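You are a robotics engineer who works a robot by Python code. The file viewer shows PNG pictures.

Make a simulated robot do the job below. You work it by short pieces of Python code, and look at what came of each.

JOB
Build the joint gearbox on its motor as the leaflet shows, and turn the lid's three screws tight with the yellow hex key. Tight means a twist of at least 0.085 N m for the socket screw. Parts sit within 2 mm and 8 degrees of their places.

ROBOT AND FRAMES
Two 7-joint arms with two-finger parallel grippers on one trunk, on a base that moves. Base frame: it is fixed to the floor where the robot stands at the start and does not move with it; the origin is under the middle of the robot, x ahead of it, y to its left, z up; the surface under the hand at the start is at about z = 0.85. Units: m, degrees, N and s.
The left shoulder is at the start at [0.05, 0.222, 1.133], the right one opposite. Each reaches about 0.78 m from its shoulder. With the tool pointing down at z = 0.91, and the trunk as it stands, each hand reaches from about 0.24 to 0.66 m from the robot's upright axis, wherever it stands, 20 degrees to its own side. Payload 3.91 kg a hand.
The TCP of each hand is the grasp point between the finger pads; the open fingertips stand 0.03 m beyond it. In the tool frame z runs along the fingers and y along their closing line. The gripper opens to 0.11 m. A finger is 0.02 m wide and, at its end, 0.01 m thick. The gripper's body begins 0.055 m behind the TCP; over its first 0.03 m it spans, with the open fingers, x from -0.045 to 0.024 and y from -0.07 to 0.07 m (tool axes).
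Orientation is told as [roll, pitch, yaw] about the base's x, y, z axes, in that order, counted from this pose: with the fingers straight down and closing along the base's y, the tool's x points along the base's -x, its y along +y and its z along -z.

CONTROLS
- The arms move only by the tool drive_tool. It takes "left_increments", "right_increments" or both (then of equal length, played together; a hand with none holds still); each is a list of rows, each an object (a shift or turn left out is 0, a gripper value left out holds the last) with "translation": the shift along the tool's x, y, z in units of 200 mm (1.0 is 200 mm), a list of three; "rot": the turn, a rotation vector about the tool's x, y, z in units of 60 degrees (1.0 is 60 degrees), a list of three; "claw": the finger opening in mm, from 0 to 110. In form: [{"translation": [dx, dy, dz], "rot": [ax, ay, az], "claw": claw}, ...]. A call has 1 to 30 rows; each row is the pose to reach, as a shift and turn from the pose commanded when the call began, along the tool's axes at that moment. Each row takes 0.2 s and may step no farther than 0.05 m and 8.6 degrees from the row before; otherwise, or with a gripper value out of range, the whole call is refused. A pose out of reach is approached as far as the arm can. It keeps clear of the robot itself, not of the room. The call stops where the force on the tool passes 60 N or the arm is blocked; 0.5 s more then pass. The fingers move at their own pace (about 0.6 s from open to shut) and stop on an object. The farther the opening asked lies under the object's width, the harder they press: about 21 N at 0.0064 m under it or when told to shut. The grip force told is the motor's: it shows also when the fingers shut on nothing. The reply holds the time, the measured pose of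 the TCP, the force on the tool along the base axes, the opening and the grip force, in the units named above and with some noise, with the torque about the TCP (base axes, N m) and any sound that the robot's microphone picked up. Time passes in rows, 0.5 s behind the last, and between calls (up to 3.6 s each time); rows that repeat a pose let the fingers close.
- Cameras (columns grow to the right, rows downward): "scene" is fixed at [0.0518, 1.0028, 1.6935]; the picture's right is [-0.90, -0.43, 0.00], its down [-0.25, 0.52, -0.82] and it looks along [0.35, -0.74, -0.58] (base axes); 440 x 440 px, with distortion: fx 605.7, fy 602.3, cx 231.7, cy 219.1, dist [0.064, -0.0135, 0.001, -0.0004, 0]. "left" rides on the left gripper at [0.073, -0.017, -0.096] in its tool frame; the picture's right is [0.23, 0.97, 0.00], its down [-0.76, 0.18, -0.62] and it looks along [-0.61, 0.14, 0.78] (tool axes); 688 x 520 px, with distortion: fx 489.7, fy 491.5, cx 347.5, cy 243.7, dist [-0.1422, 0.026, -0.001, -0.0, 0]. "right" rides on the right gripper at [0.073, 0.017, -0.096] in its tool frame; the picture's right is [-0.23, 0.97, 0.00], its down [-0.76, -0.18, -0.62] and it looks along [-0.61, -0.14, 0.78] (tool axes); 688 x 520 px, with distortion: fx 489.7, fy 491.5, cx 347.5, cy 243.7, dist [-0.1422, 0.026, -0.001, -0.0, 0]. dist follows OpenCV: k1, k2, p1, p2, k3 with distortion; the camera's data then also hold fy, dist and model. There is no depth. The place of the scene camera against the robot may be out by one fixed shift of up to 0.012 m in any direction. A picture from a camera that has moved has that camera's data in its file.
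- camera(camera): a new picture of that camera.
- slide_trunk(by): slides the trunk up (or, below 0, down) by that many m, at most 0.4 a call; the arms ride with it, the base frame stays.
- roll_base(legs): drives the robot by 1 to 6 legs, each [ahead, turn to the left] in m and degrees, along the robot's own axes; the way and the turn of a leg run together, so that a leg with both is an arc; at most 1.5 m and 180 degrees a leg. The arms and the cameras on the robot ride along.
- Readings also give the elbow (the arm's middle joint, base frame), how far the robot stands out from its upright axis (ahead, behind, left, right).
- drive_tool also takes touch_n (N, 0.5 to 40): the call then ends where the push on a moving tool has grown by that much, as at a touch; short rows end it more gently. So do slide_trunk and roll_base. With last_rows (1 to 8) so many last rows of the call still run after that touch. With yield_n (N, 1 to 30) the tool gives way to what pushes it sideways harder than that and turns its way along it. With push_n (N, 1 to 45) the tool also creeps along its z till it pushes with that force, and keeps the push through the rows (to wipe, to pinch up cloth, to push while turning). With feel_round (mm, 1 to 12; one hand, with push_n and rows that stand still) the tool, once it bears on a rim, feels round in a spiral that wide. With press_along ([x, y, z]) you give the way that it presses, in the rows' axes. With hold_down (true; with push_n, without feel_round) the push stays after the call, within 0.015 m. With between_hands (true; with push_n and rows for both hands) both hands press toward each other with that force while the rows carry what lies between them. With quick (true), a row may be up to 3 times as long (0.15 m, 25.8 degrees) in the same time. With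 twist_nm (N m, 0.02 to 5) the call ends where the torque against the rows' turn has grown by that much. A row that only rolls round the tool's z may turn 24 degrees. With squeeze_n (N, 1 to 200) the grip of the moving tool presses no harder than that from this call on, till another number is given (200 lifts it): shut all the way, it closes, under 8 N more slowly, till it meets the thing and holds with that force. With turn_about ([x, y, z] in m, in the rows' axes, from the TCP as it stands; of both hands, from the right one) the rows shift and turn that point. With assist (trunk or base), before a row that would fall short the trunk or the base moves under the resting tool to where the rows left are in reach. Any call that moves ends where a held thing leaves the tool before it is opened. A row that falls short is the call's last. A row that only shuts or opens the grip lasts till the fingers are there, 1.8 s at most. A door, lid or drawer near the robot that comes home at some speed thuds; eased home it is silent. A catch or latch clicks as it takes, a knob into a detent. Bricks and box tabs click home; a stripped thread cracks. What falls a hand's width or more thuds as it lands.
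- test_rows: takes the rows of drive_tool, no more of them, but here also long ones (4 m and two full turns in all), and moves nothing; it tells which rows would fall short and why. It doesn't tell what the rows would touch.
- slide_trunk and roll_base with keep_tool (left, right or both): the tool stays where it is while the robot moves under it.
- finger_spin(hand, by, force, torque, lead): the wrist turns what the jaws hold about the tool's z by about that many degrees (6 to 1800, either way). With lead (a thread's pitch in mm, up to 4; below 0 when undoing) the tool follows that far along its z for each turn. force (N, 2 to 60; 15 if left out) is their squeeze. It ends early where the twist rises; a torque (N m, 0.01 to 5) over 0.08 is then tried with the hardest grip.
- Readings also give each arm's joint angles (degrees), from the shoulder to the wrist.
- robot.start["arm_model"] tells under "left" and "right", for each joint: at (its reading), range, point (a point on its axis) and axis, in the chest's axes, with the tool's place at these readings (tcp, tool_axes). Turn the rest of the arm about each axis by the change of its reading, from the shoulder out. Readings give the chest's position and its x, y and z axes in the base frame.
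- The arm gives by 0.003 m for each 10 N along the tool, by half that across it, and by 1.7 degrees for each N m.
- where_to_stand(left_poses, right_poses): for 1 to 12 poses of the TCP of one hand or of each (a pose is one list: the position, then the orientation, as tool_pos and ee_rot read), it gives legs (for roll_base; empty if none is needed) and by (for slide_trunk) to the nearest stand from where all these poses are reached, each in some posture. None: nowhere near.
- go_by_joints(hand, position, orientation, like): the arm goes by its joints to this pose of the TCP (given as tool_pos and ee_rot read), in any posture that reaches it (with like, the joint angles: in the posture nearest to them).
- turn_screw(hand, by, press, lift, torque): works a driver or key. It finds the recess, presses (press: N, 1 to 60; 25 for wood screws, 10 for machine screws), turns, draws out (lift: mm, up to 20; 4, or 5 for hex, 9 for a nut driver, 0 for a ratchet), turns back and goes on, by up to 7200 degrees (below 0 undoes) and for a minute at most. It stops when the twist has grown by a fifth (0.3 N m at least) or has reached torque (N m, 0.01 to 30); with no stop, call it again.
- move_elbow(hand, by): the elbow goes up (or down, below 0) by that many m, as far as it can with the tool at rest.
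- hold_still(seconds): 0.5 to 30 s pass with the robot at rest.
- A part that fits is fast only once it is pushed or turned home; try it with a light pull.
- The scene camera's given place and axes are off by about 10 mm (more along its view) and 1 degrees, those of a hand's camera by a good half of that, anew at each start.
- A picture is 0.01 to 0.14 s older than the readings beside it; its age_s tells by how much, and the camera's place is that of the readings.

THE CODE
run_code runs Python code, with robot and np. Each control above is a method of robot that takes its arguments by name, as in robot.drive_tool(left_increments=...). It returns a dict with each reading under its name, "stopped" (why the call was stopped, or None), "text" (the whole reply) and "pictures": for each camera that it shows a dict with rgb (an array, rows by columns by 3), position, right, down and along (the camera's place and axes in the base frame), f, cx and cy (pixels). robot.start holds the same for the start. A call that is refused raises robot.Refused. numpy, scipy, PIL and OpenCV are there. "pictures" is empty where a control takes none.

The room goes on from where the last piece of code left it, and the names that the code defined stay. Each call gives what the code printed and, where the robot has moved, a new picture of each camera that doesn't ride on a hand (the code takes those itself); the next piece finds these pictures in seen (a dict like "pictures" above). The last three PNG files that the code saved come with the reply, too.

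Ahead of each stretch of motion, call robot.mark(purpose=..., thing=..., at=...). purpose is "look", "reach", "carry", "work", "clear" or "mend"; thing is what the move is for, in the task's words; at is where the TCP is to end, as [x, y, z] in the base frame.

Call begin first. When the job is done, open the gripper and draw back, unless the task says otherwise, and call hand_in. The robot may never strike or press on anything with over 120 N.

Request:
begin()

```text
The code runs in /workdir/runs/start0.
time_s: 0.0
left_tool_pos: [0.3191, 0.29, 1.1349]
left_ee_rot: [-0.1, 0.0, 0.0]
left_force: [-0.3, 0.2, 0.2]
left_torque: [0.02, -0.01, 0.0]
left_width: 0.1099
left_grasp_force: 0.0
left_joint angles: [-6.4, 124.6, 30.2, 117.7, 130.3, -90.9, 39.5]
left_elbow: [0.0871, 0.4636, 1.3058]
right_tool_pos: [0.3985, -0.0596, 1.1682]
right_ee_rot: [0.1, 0.0, 0.0]
right_force: [0.5, 0.5, 0.6]
right_torque: [0.01, 0.01, 0.05]
right_width: 0.11
right_grasp_force: 0.1
right_joint angles: [108.6, 19.9, -70.5, 88.8, -71.1, 115.2, -103.8]
right_elbow: [0.3174, -0.3056, 1.23]
trunk travel left (down, up): [-0.375, 0.107]
robot x, y, heading: [-0.0001, -0.0028, -0.0]
stands out: [0.444, 0.293, 0.536, 0.374]
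chest position: [0.0002, -0.0021, 1.1333]
chest axes: [[1.0, 0.0, 0.0], [0.0, 1.0, 0.0], [0.0, 0.0, 1.0]]
at 0 s; pictures: scene
```

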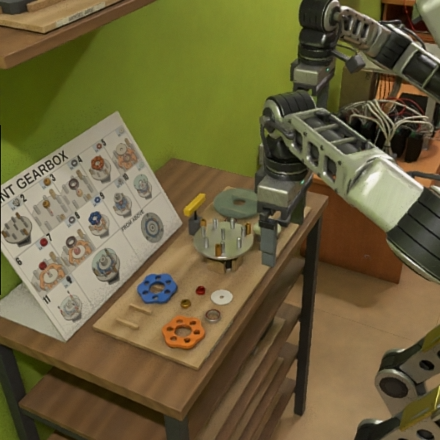

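```python
from PIL import Image
import cv2, json
print(robot.start.keys())
print(robot.start["arm_model"])
P={}
for c in ["scene","left","right"]:
    r=robot.camera(camera=c)
    p=r["pictures"][c]
    P[c]=p
    print(c,{k:v for k,v in p.items() if k!='rgb'})
    im=Image.fromarray(p['rgb'])
    if c=='scene': im=im.resize((1320,1320),Image.LANCZOS)
    im.save(f"{c}.png")
print(r['text'])
```

```text
dict_keys(['stopped', 'text', 'time_s', 'left_tool_pos', 'left_ee_rot', 'left_force', 'left_torque', 'left_width', 'left_grasp_force', 'left_joint angles', 'left_elbow', 'right_tool_pos', 'right_ee_rot', 'right_force', 'right_torque', 'right_width', 'right_grasp_force', 'right_joint angles', 'right_elbow', 'trunk travel left (down, up)', 'robot x, y, heading', 'stands out', 'chest position', 'chest axes', 'pictures', 'arm_model'])
{'left': {'at': [-6.38, 124.63, 30.17, 117.72, 130.26, -90.9, 39.5], 'range': [[-66.0, 170.0], [-23.0, 147.0], [-147.0, 147.0], [2.0, 144.0], [-164.0, 164.0], [-115.0, 115.0], [-172.0, 172.0]], 'point': [[0.05, 0.1578, 0.0], [0.05, 0.2222, 0.0], [0.0556, 0.2957, 0.0504], [0.0869, 0.4614, 0.1744], [0.1676, 0.4148, 0.1888], [0.3187, 0.2903, 0.1919], [0.3188, 0.2903, 0.1369]], 'axis': [[0.0, -1.0, 0.0], [0.9938, 0.0, -0.1112], [-0.0632, -0.8229, -0.5647], [0.4204, 0.4913, -0.7629], [-0.7719, 0.6356, -0.0161], [-0.6356, -0.772, -0.0003], [-0.0004, 0.0, 1.0]], 'slides': [False, False, False, False, False, False, False], 'tcp': [0.3188, 0.2903, 0.0019], 'tool_axes': [[-1.0, -0.0006, -0.0004], [-0.0006, 1.0, 0.0], [0.0004, 0.0, -1.0]]}, 'right': {'at': [108.65, 19.93, -70.52, 88.82, -71.15, 115.16, -103.75], 'range': [[-66.0, 170.0], [-23.0, 147.0], [-147.0, 147.0], [2.0, 144.0], [-164.0, 164.0], [-115.0, 115.0], [-172.0, 172.0]], 'point': [[0.05, -0.1578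, 0.0], [0.05, -0.2222, 0.0], [0.1295, -0.2527, 0.0268], [0.319, -0.306, 0.0978], [0.3567, -0.2321, 0.1428], [0.399, -0.06, 0.226], [0.399, -0.06, 0.171]], 'axis': [[0.0, -1.0, 0.0], [0.3198, 0.0, -0.9475], [0.8907, -0.3409, 0.3006], [-0.4092, -0.3134, 0.8569], [0.2162, 0.8791, 0.4248], [-0.9711, 0.2385, 0.0006], [-0.0007, -0.0003, -1.0]], 'slides': [False, False, False, False, False, False, False], 'tcp': [0.3989, -0.06, 0.036], 'tool_axes': [[-1.0, 0.0008, 0.0007], [0.0008, 1.0, -0.0003], [-0.0007, -0.0003, -1.0]]}}
scene {'position': array([0.0518, 1.0028, 1.6935]), 'right': array([-0.9015, -0.4327,  0.    ]), 'down': array([-0.2499,  0.5206, -0.8164]), 'along': array([ 0.3533, -0.7361, -0.5774]), 'f': 605.7, 'cx': 231.7, 'cy': 219.1, 'fy': 602.3, 'dist': array([ 0.064 , -0.0135,  0.001 , -0.0004,  0.    ]), 'model': 'radial', 'age_s': 0.043}
left {'position': array([0.2462, 0.2734, 1.2294]), 'right': array([-2.280e-01,  9.737e-01, -4.000e-04]), 'down': array([0.7607, 0.1783, 0.6241]), 'along': array([ 0.6078,  0.142 , -0.7813]), 'f': 489.7, 'cx': 347.5, 'cy': 243.7, 'fy': 491.5, 'dist': array([-0.1422,  0.026 , -0.001 , -0.    ,  0.    ]), 'model': 'radial', 'age_s': 0.032}
right {'position': array([ 0.3277, -0.0425,  1.2636]), 'right': array([ 0.2279,  0.9737, -0.0016]), 'down': array([ 0.7619, -0.1773,  0.6229]), 'along': array([ 0.6062, -0.1432, -0.7823]), 'f': 489.7, 'cx': 347.5, 'cy': 243.7, 'fy': 491.5, 'dist': array([-0.1422,  0.026 , -0.001 , -0.    ,  0.    ]), 'model': 'radial', 'age_s': 0.032}
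taken
at 0 s; pictures: scene.png, left.png, right.png
```

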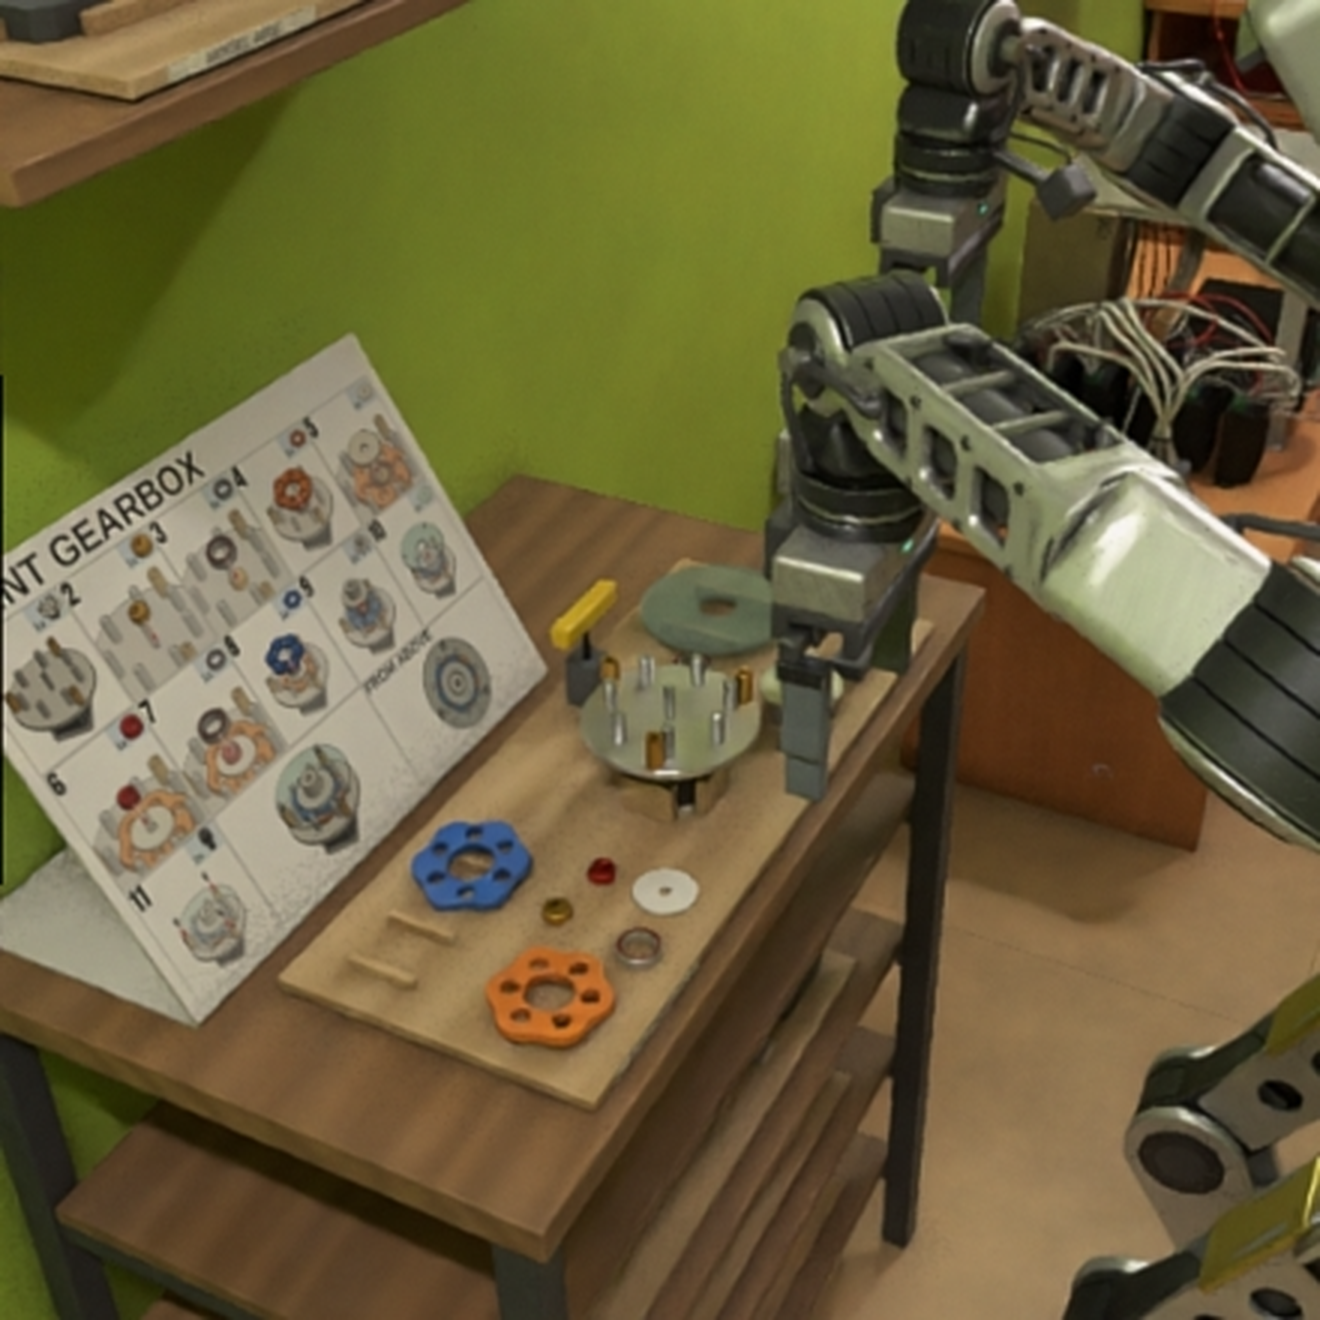

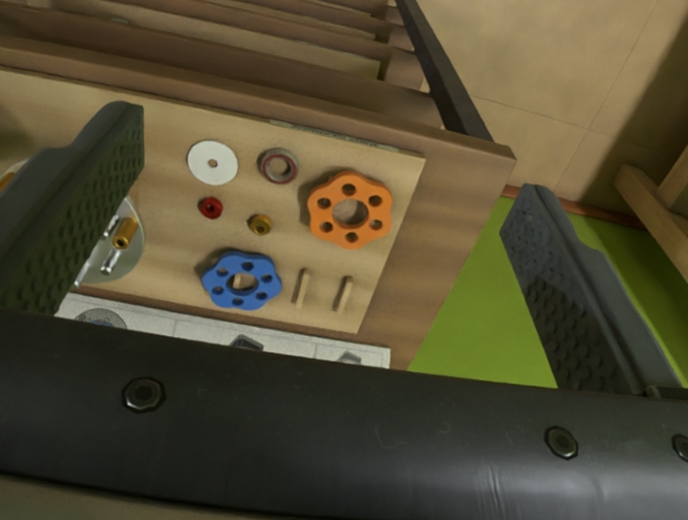

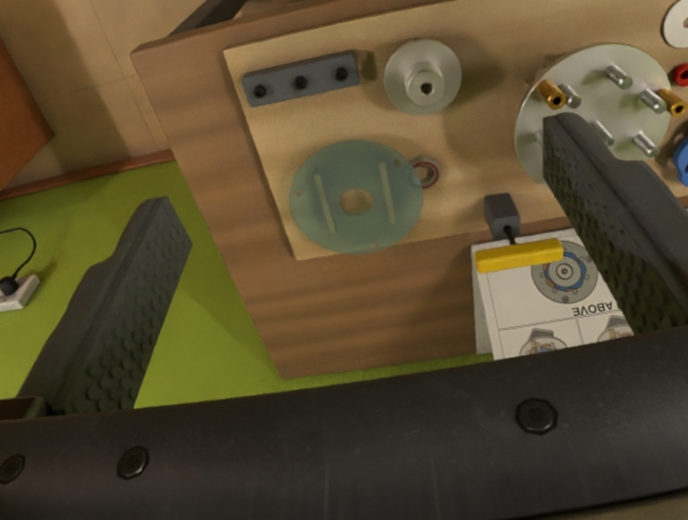

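```python
def grab(c,n=1):
    ps=[robot.camera(camera=c)["pictures"][c] for i in range(n)]
    p=dict(ps[-1]); 
    if n>1: p['rgb']=np.mean([q['rgb'].astype(float) for q in ps],0).round().astype(np.uint8)
    return p
def crop(p,box,s,name):
    im=Image.fromarray(p['rgb'] if isinstance(p,dict) else p).crop(box)
    im=im.resize((int(im.width*s),int(im.height*s)),Image.BICUBIC); im.save(name)
S0=grab('scene',6)
crop(S0,(0,100,200,350),6,'a.png')
L0=grab('left',4); R0=grab('right',4)
crop(L0,(60,110,440,380),3.5,'b.png')
crop(R0,(220,0,688,370),3,'c.png')
```

```text
at 0 s; pictures: a.png, b.png, c.png
```

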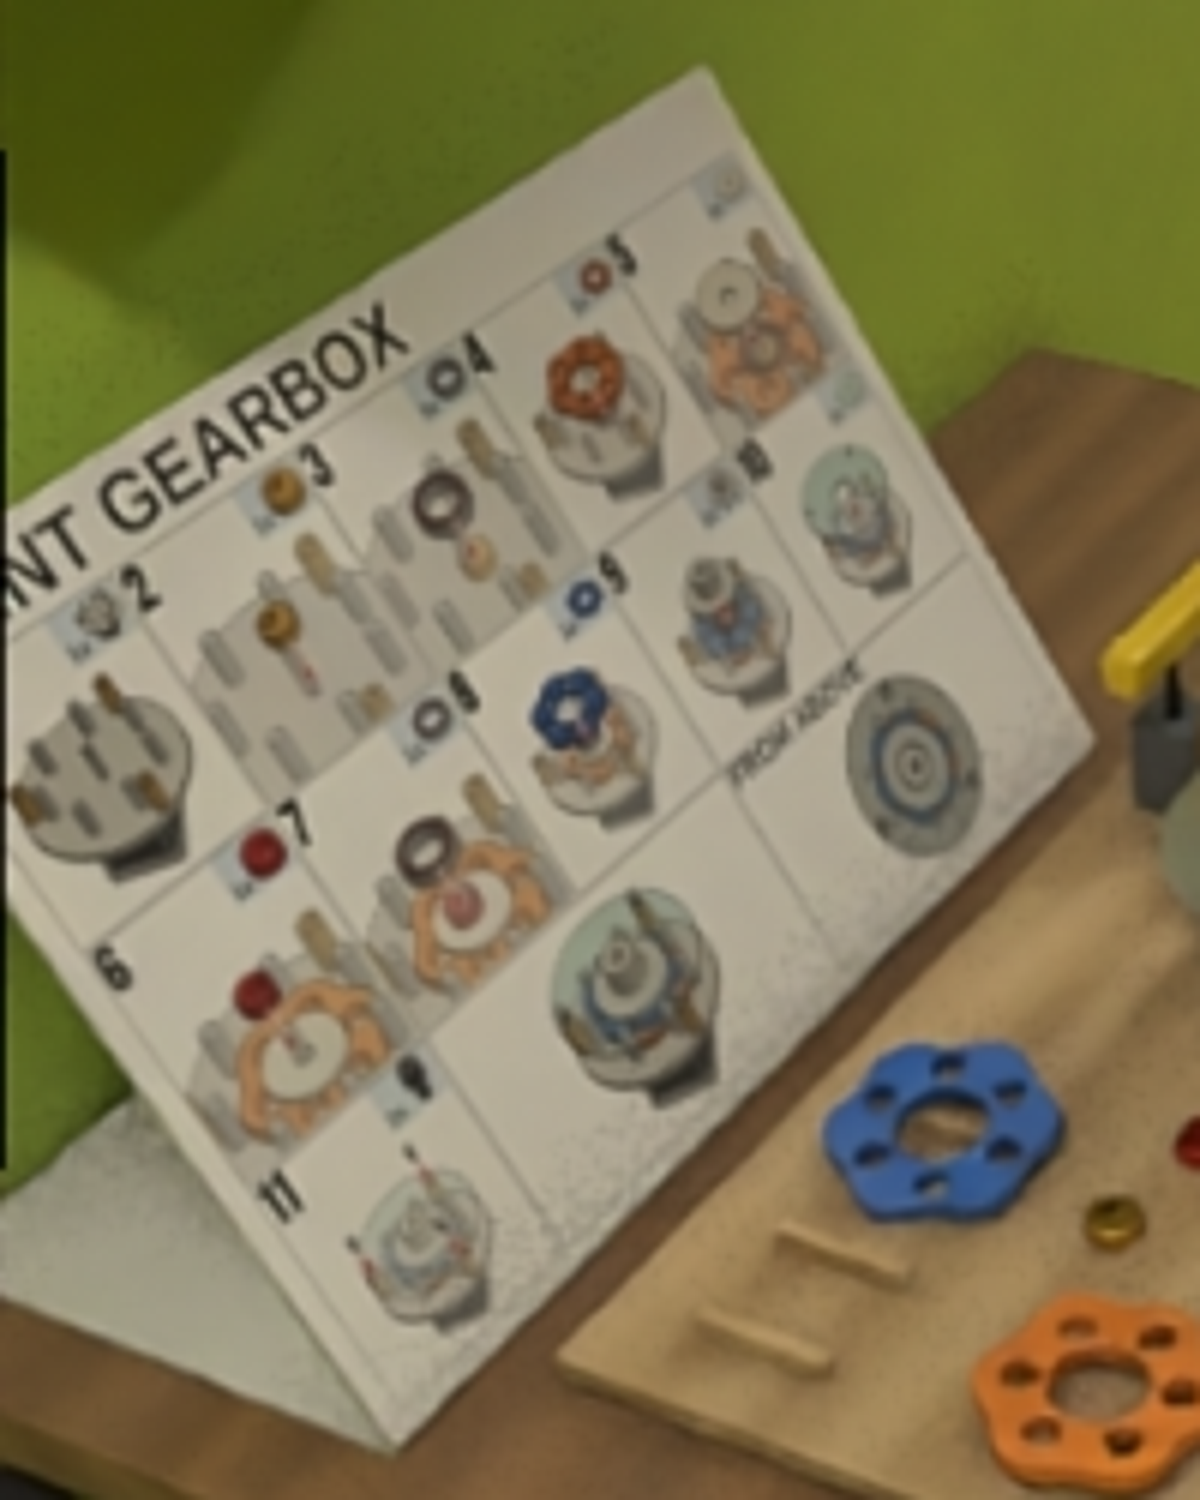

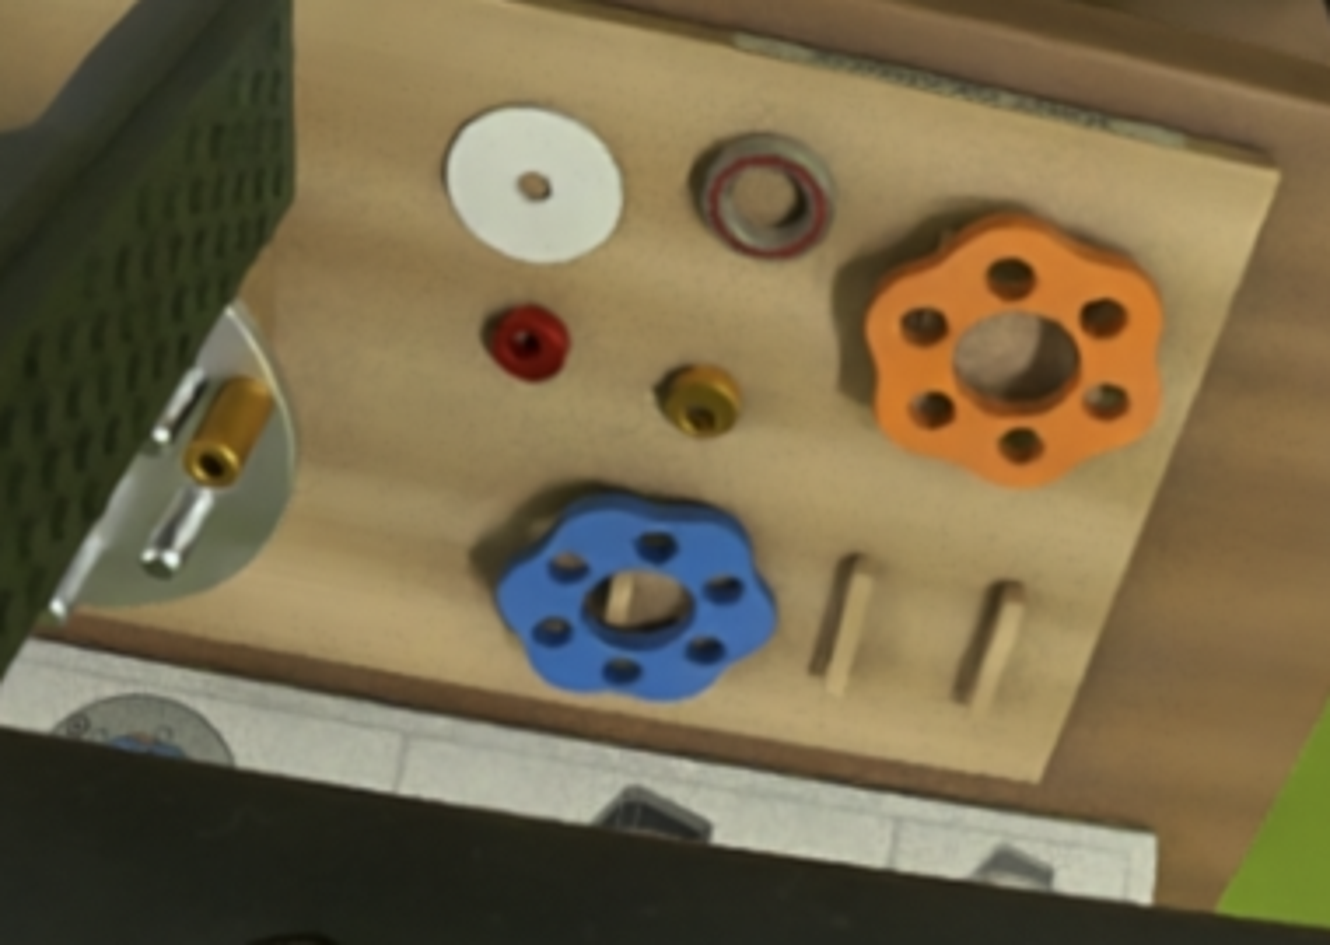

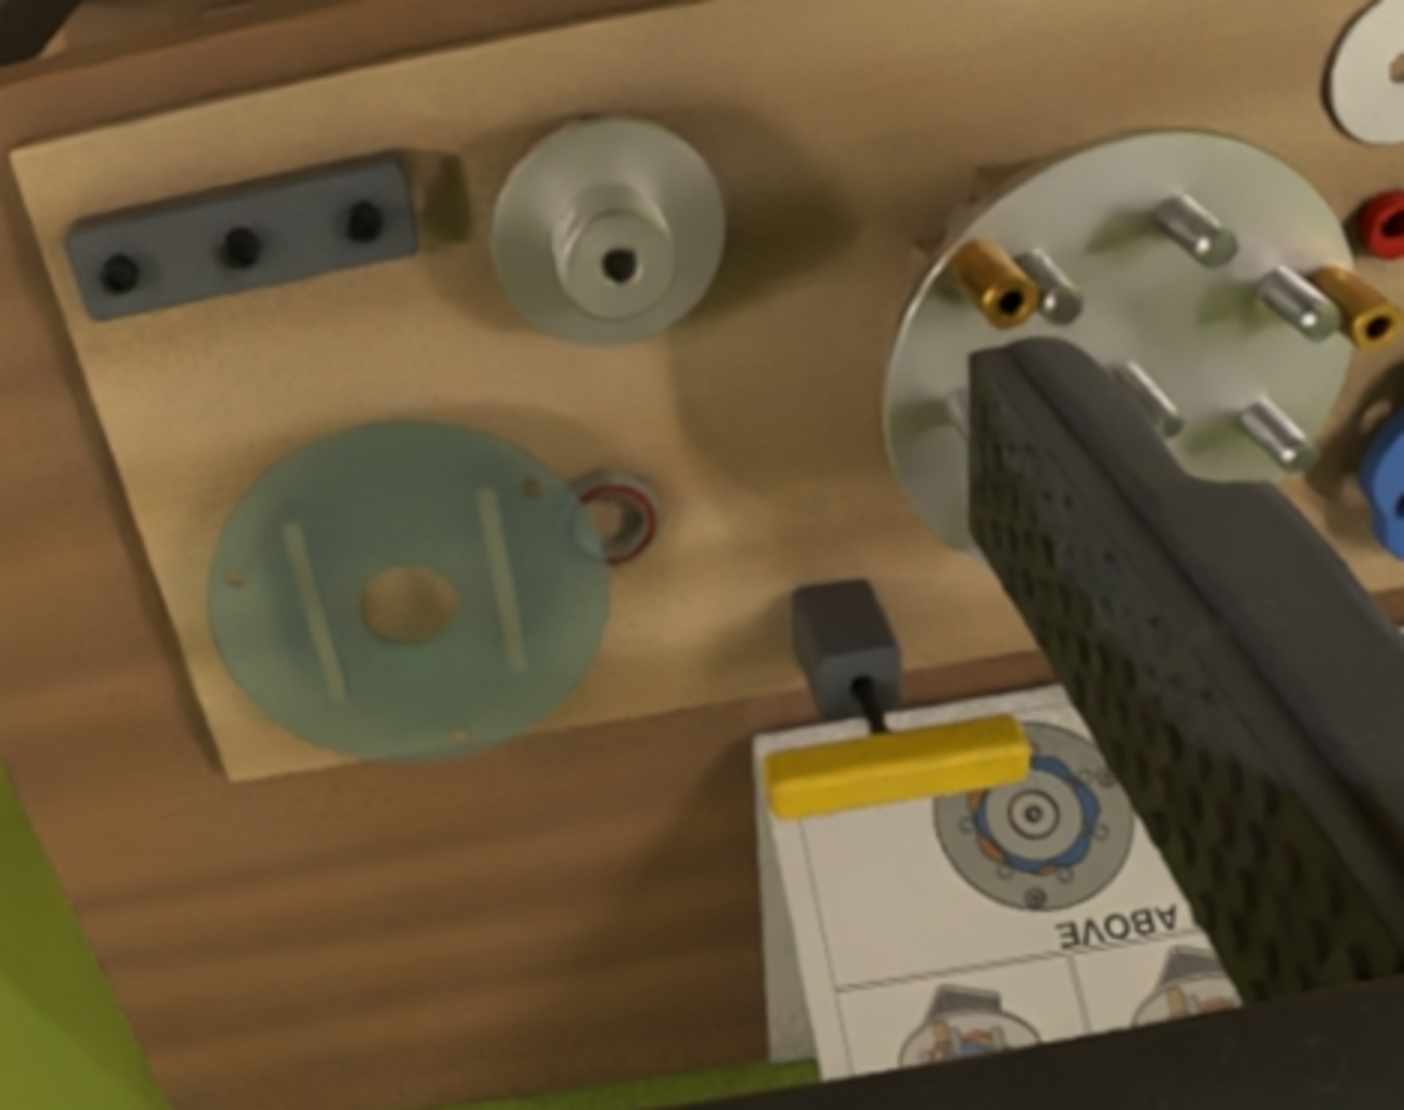

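```python
from scipy.spatial.transform import Rotation as Rot
from scipy.optimize import least_squares
r=robot.camera(camera='left'); print(r.keys())
R0m=np.diag([-1.,1,-1])
def rpy2R(rpy): return Rot.from_euler('xyz',rpy,degrees=True).as_matrix()@R0m
def R2rpy(R): return Rot.from_matrix(R@R0m).as_euler('xyz',degrees=True)
def camR(p):
    M=np.array([p['right'],p['down'],p['along']]).T
    U,_,Vt=np.linalg.svd(M); return U@Vt
def Kd(p): return np.array([[p['f'],0,p['cx']],[0,p['fy'],p['cy']],[0,0,1]]),np.array(p['dist'],float)
def proj(p,X):
    X=np.atleast_2d(np.array(X,float)); Xc=(X-p['position'])@camR(p)
    K,d=Kd(p); x=Xc[:,0]/Xc[:,2]; y=Xc[:,1]/Xc[:,2]; r2=x*x+y*y
    k=1+d[0]*r2+d[1]*r2*r2+d[4]*r2**3
    xd=x*k+2*d[2]*x*y+d[3]*(r2+2*x*x); yd=y*k+d[2]*(r2+2*y*y)+2*d[3]*x*y
    return np.stack([K[0,0]*xd+K[0,2],K[1,1]*yd+K[1,2]],1)
def ray(p,uv):
    K,d=Kd(p); uv=np.atleast_2d(np.array(uv,float))
    n=cv2.undistortPointsIter(uv.reshape(-1,1,2),K,d,None,None,(cv2.TERM_CRITERIA_COUNT|cv2.TERM_CRITERIA_EPS,50,1e-10)).reshape(-1,2)
    v=np.c_[n,np.ones(len(n))]@camR(p).T
    return v/np.linalg.norm(v,axis=1,keepdims=True)
def onz(p,uv,z):
    v=ray(p,uv); t=(z-p['position'][2])/v[:,2]
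    return np.squeeze(p['position']+v*t[:,None])
def tri(obs):
    A=np.zeros((3,3));b=np.zeros(3)
    for p,uv in obs:
        v=ray(p,uv)[0]; M=np.eye(3)-np.outer(v,v); A+=M; b+=M@p['position']
    X=np.linalg.solve(A,b)
    return X,[np.round(proj(p,X)[0]-uv,1) for p,uv in obs]
np.set_printoptions(precision=4,suppress=True,linewidth=160)
def l(x,y): return (60+x/3.5-.5,110+y/3.5-.5)
def rr(x,y): return (220+x/3-.5,y/3-.5)
def s(x,y): return (x/3-.5,y/3-.5)
print('white',tri([(L0,l(535,185)),(S0,s(665,890))]))
print('red',tri([(L0,l(529,347)),(S0,s(601,866)),(R0,(684,76))]))
print('brass',tri([(L0,l(702,407)),(S0,s(557,906))]))
print('brg',tri([(L0,l(767,205)),(S0,s(639,942))]))
print('orange',tri([(L0,l(1016,363)),(S0,s(551,992))]))
print('blue',tri([(L0,l(638,610)),(S0,s(472,861))]))
print('standoff',tri([(L0,l(212,464)),(S0,s(655,736)),(R0,rr(1377,324))]))
print('standoff LR',tri([(L0,l(212,464)),(R0,rr(1377,324))]))
print('standoff2',tri([(S0,s(745,673)),(R0,rr(1011,300))]))
print('corner',tri([(L0,l(1278,175)),(S0,s(592,1100))]))
print('corner',tri([(L0,l(1040,780)),(S0,s(280,980))]))
print('lid',tri([(R0,rr(408,604)),(S0,s(717,605))]))
print('key',tri([(R0,rr(900,780)),(S0,s(583,606))]))
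for n,uv in dict(hub=(620,264),s1=(120,274),s2=(242,247),s3=(365,221),brg2=(612,522)).items(): print(n,onz(R0,rr(*uv),0.87),onz(R0,rr(*uv),0.90))
```

```text
dict_keys(['stopped', 'text', 'taken', 'pictures'])
white (array([0.4573, 0.2107, 0.8798]), [array([ 1.1, -3.5]), array([-1.1, -1.1])])
red (array([0.5103, 0.2077, 0.8765]), [array([-3.7, -0.4]), array([-2.6, -0.5]), array([ 1.3, -6.3])])
brass (array([0.5116, 0.257 , 0.882 ]), [array([ 0.9, -2.4]), array([-0.7, -0.9])])
brg (array([0.4489, 0.2645, 0.8831]), [array([ 1. , -3.5]), array([-1.1, -1.1])])
orange (array([0.4755, 0.33  , 0.8877]), [array([ 1.2, -3.6]), array([-1.2, -1.3])])
blue (array([0.5803, 0.2482, 0.8878]), [array([ 1., -2.]), array([-0.5, -0.9])])
standoff (array([0.4952, 0.156 , 0.956 ]), [array([-5.1, -1.4]), array([-2.9, -0.5]), array([ 1.9, -7. ])])
standoff LR (array([0.5018, 0.1578, 0.9511]), [array([0.1, 1.6]), array([-0.8, -1.6])])
standoff2 (array([0.4703, 0.0639, 0.9586]), [array([-2.2, -1.5]), array([-1.6, -8.6])])
corner (array([0.4208, 0.3807, 0.8696]), [array([ 1.1, -3.8]), array([-1.4, -1.1])])
corner (array([0.6428, 0.3775, 0.8688]), [array([ 0.9, -2.1]), array([-0.7, -1.1])])
lid (array([ 0.5622, -0.0914,  0.8955]), [array([-0.8, -4.3]), array([-1.2, -1.1])])
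key (array([0.6097, 0.0372, 0.9576]), [array([-0.4, -3.6]), array([-0.9, -1. ])])
hub [ 0.4865 -0.0132  0.87  ] [ 0.4744 -0.0154  0.9   ]
s1 [ 0.4577 -0.1491  0.87  ] [ 0.4478 -0.141   0.9   ]
s2 [ 0.4584 -0.1138  0.87  ] [ 0.4484 -0.1084  0.9   ]
s3 [ 0.4591 -0.0792  0.87  ] [ 0.4491 -0.0764  0.9   ]
brg2 [ 0.568 -0.027  0.87 ] [ 0.5497 -0.0282  0.9   ]
at 0 s; pictures: none, as the robot has not moved
```

```python
bl=onz(S0,s(197,1022),0.862); br=onz(S0,s(547,667),0.862); print(bl,br)
v=ray(S0,s(352,335))[0]; t=(br[1]-S0['position'][1])/v[1]; print('top right',S0['position']+t*v)
print('table far corner',onz(S0,s(520,477),0.86),'near',onz(S0,s(985,590),0.86),onz(S0,s(545,1235),0.86))
for uv in [(15,205),(470,0)]:
    v=ray(S0,s(*uv))[0]
    for x in (0.6,0.65,0.7): print(uv,S0['position']+v*(x-S0['position'][0])/v[0])
st=robot.start
def pose(r,h): return np.array(r[h+'_tool_pos'],float),rpy2R(r[h+'_ee_rot'])
for h in ('left','right'):
    p,R=pose(st,h); c=P[h]
    print(h,R.T@(c['position']-p),(R.T@camR(c)).T, st[h+'_tool_pos'])
print(L0['position'],P['left']['position'],R0['position'])
for i in range(4):
    c=grab('left'); print(c['position'],c['along'],c['right'])
```

```text
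[0.669  0.4251 0.862 ] [0.6618 0.004  0.862 ]
top right [0.8112 0.004  1.1165]
table far corner [ 0.8357 -0.253   0.86  ] near [ 0.3873 -0.2549  0.86  ] [0.3997 0.4688 0.86  ]
(15, 205) [0.6    0.4871 1.4194]
(15, 205) [0.65   0.4401 1.3944]
(15, 205) [0.7    0.393  1.3694]
(470, 0) [0.6    0.1428 1.4149]
(470, 0) [0.65   0.0643 1.3895]
(470, 0) [ 0.7    -0.0141  1.364 ]
left [ 0.0729 -0.0168 -0.0945] [[ 0.228   0.9737 -0.0013]
 [-0.7607  0.1772 -0.6244]
 [-0.6078  0.1434  0.7811]] [0.3191, 0.29, 1.1349]
right [ 0.0708  0.0173 -0.0954] [[-0.2279  0.9737  0.0033]
 [-0.7619 -0.1762 -0.6232]
 [-0.6062 -0.1446  0.782 ]] [0.3985, -0.0596, 1.1682]
[0.2462 0.2734 1.2294] [0.2462 0.2734 1.2294] [ 0.3277 -0.0425  1.2636]
[0.2462 0.2734 1.2294] [ 0.6078  0.142  -0.7813] [-0.228   0.9737 -0.0004]
[0.2462 0.2734 1.2294] [ 0.6078  0.142  -0.7813] [-0.228   0.9737 -0.0004]
[0.2462 0.2734 1.2294] [ 0.6078  0.142  -0.7813] [-0.228   0.9737 -0.0004]
[0.2462 0.2734 1.2294] [ 0.6078  0.142  -0.7813] [-0.228   0.9737 -0.0004]
at 0 s; pictures: none, as the robot has not moved
```

```python
from scipy.spatial.transform import Slerp
from scipy.interpolate import PchipInterpolator
last=robot.start
cmd={h:pose(robot.start,h) for h in ('left','right')}
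cmd['left']=(np.array([0.319,0.29,1.135]),rpy2R([0,0,0])); cmd['right']=(np.array([0.399,-0.06,1.168]),rpy2R([0,0,0]))
claw={'left':110,'right':110}
LOG=[]
def show(r,hs=('left','right')):
    print('t',r.get('time_s'),'stopped:',r['stopped'])
    for h in hs:
        print(' ',h,r[h+'_tool_pos'],r[h+'_ee_rot'],'F',r[h+'_force'],'T',r[h+'_torque'],'w',r[h+'_width'],'g',r[h+'_grasp_force'],'q',r[h+'_joint angles'])
def asR(o): 
    o=np.array(o,float); return o if o.shape==(3,3) else rpy2R(o)
def path(h,wps,n=None,v=0.035,w=6.5):
    # wps: (pos, orientation, claw or None). one flowing path, eased at both ends
    ps=[cmd[h][0]]+[np.array(a[0],float) for a in wps]; Rs=[cmd[h][1]]+[asR(a[1]) for a in wps]
    cs=[claw[h]]
    for a in wps: cs.append(a[2] if len(a)>2 and a[2] is not None else cs[-1])
    rv=[Rot.from_matrix(R@Rs[0].T).as_rotvec() for R in Rs]
    d=[max(np.linalg.norm(ps[i+1]-ps[i])/v,np.degrees(np.linalg.norm(rv[i+1]-rv[i]))/w,0.3) for i in range(len(wps))]
    u=np.r_[0,np.cumsum(d)]
    fp=PchipInterpolator(u,np.array(ps)); fr=PchipInterpolator(u,np.array(rv))
    N=n or max(2,int(np.ceil(u[-1]*1.15))+1)
    while True:
        t=np.arange(1,N+1)/N; a=min(0.5,max(0.2,2.0/N))
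        e=np.where(t<a,t*t/(2*a),np.where(t>1-a,(1-a)-(1-t)**2/(2*a),t-a/2))/(1-a)
        out=[(fp(x),Rot.from_rotvec(fr(x)).as_matrix()@Rs[0],float(np.interp(x,u,cs))) for x in e*u[-1]]
        pr=[(ps[0],Rs[0],0)]+out
        ok=all(np.linalg.norm(pr[i+1][0]-pr[i][0])<0.049 and np.degrees(Rot.from_matrix(pr[i+1][1]@pr[i][1].T).magnitude())<8.4 for i in range(N))
        if ok: return out
        N+=1
def rows(h,poses):
    p0,Rz=cmd[h]
    return [dict(translation=[float(x) for x in Rz.T@(p-p0)/0.2],rot=[float(x) for x in Rot.from_matrix(Rz.T@R).as_rotvec()/np.radians(60)],**({} if c is None else {'claw':float(c)})) for p,R,c in poses]
def run(left=None,right=None,quiet=False,**kw):
    global last
    a={}; d=dict(left=left,right=right)
    for h in d:
        if d[h] is not None: a[h+'_increments']=rows(h,d[h])
    r=robot.drive_tool(**a,**kw); last=r
    for h in d:
        if d[h] is not None:
            if r['stopped'] or any(k in kw for k in ('push_n','yield_n','feel_round')): cmd[h]=pose(r,h)
            else: cmd[h]=(np.array(d[h][-1][0]),d[h][-1][1])
            if d[h][-1][2] is not None: claw[h]=d[h][-1][2]
    if not quiet: show(r,[h for h in d if d[h] is not None])
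    return r
def go(h,wps,n=None,v=0.035,w=6.5,**kw): return run(**{h:path(h,wps,n,v,w)},**kw)
def test(h,wps):
    r=robot.test_rows(**{h+'_increments':rows(h,path(h,wps))}); print(r['text'])
CAMT={'left':(np.array([0.073,-0.017,-0.096]),pose(robot.start,'left')[1].T@camR(P['left'])),'right':(np.array([0.073,0.017,-0.096]),pose(robot.start,'right')[1].T@camR(P['right']))}
def vcam(h,p,o):
    R=asR(o); c=dict(P[h]); M=R@CAMT[h][1]; c['position']=np.array(p)+R@CAMT[h][0]; c['right'],c['down'],c['along']=M.T; return c
LF=[bl,br,[0.79,0.004,1.08],[0.795,0.425,1.08]]
for p,o in [((0.50,0.225,1.13),(0,-30,-8)),((0.47,0.24,1.14),(0,-30,-10)),((0.46,0.25,1.12),(0,-32,-12))]:
    print(proj(vcam('left',p,o),LF).round().tolist()); test('left',[(p,o)])
```

```text
[[610.0, 50.0], [104.0, -23.0], [81.0, 279.0], [559.0, 342.0]]
every row is in reach
[[586.0, 58.0], [114.0, 4.0], [98.0, 281.0], [543.0, 336.0]]
every row is in reach
[[590.0, 66.0], [113.0, 21.0], [105.0, 293.0], [544.0, 347.0]]
every row is in reach
at 0 s; pictures: scene
```

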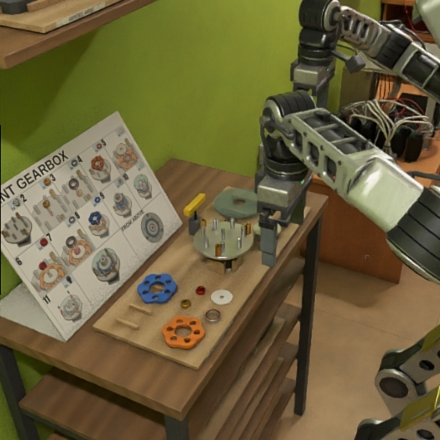

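```python
robot.mark(purpose='look',thing='leaflet',at=[0.46,0.25,1.12])
r=go('left',[((0.46,0.25,1.12),(0,-32,-12))])
print(r['text']); print(r['pictures'].keys())
L1=grab('left',4); L1['rd']=r
p,R=pose(r,'left'); print(R.T@(L1['position']-p),(R.T@camR(L1)).T)
Image.fromarray(L1['rgb']).rotate(180).resize((1720,1300),Image.BICUBIC).save('a.png')
```

```text
t 2.0 stopped: None
  left [0.4606, 0.2509, 1.1191] [-0.1, -31.8, -12.2] F [0.7, -0.6, -0.3] T [-0.02, 0.0, 0.02] w 0.1099 g 0.1 q [-21.0, 128.6, 34.6, 114.6, 107.9, -55.0, 35.4]
time_s: 2.0
left_tool_pos: [0.4606, 0.2509, 1.1191]
left_ee_rot: [-0.1, -31.8, -12.2]
left_force: [0.7, -0.6, -0.3]
left_torque: [-0.02, 0.0, 0.02]
left_width: 0.1099
left_grasp_force: 0.1
left_joint angles: [-21.0, 128.6, 34.6, 114.6, 107.9, -55.0, 35.4]
left_elbow: [0.1318, 0.4474, 1.3098]
right_tool_pos: [0.3985, -0.0596, 1.1682]
right_ee_rot: [0.1, 0.0, 0.0]
right_force: [-0.1, 0.4, -0.4]
right_torque: [-0.01, 0.02, 0.0]
right_width: 0.11
right_grasp_force: 0.1
right_joint angles: [108.7, 19.9, -70.5, 88.8, -71.1, 115.2, -103.8]
right_elbow: [0.3174, -0.3056, 1.23]
left joints allow a turn about the tool's z of: [210.0, -150.0]
trunk travel left (down, up): [-0.375, 0.107]
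robot x, y, heading: [-0.0001, -0.0028, -0.0]
stands out: [0.498, 0.293, 0.522, 0.374]
chest position: [0.0002, -0.0021, 1.1333]
chest axes: [[1.0, 0.0, 0.0], [0.0, 1.0, 0.0], [0.0, 0.0, 1.0]]
dict_keys([])
[ 0.0711 -0.0174 -0.0949] [[ 0.2269  0.9739  0.0006]
 [-0.7612  0.1777 -0.6236]
 [-0.6075  0.1411  0.7817]]
at 2 s; pictures: scene, a.png
```

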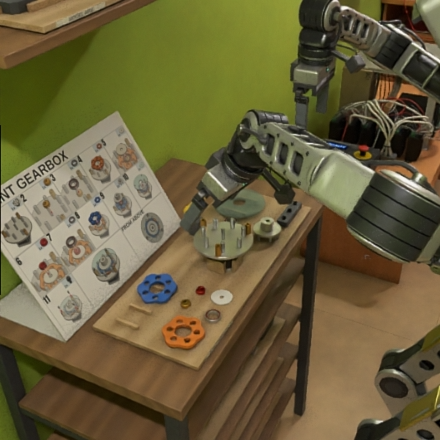

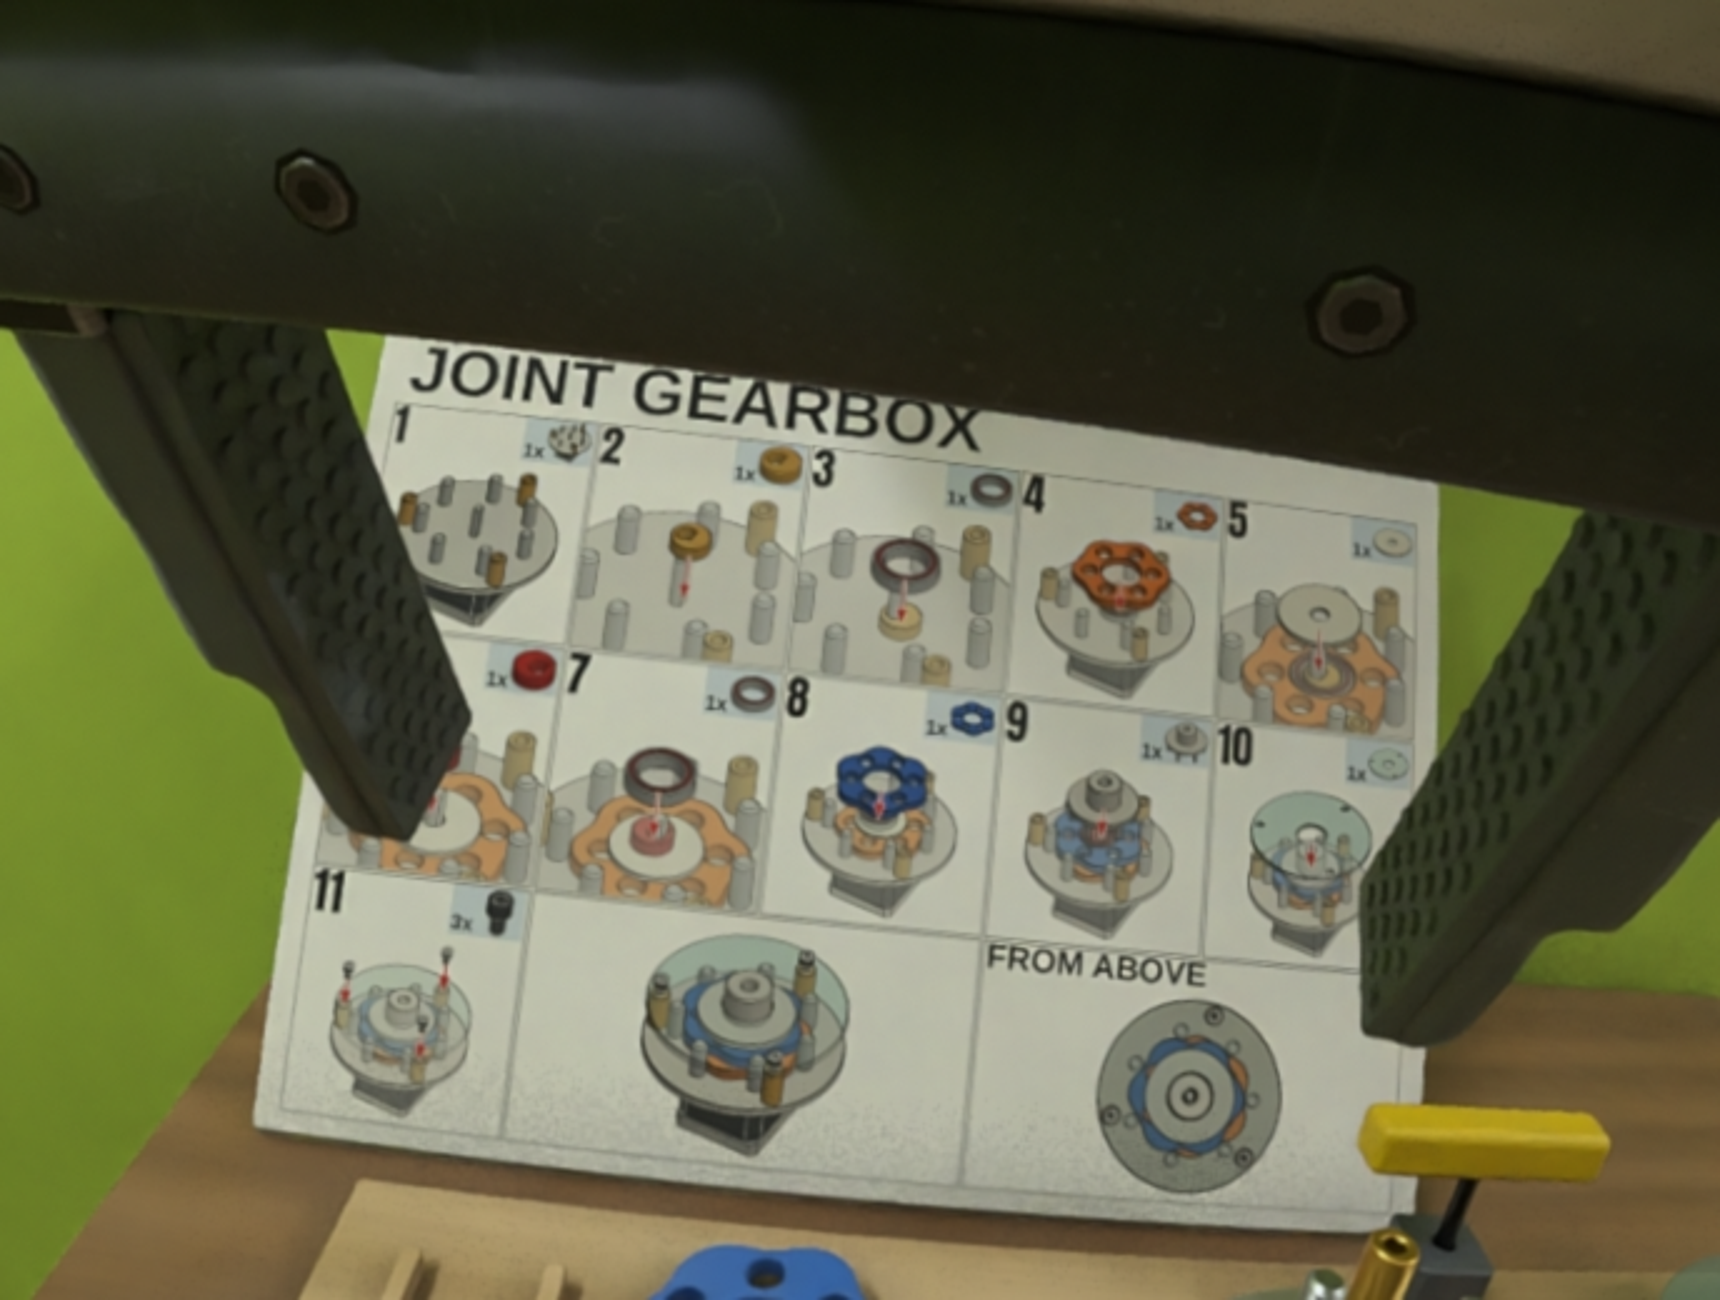

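```python
im=np.rot90(L1['rgb'],2).copy()
crop(im,(150,155,420,375),6,'a.png')
crop(im,(380,180,580,400),6,'b.png')
crop(im,(240,360,530,490),6,'c.png')
```

```text
at 2 s; pictures: a.png, b.png, c.png
```

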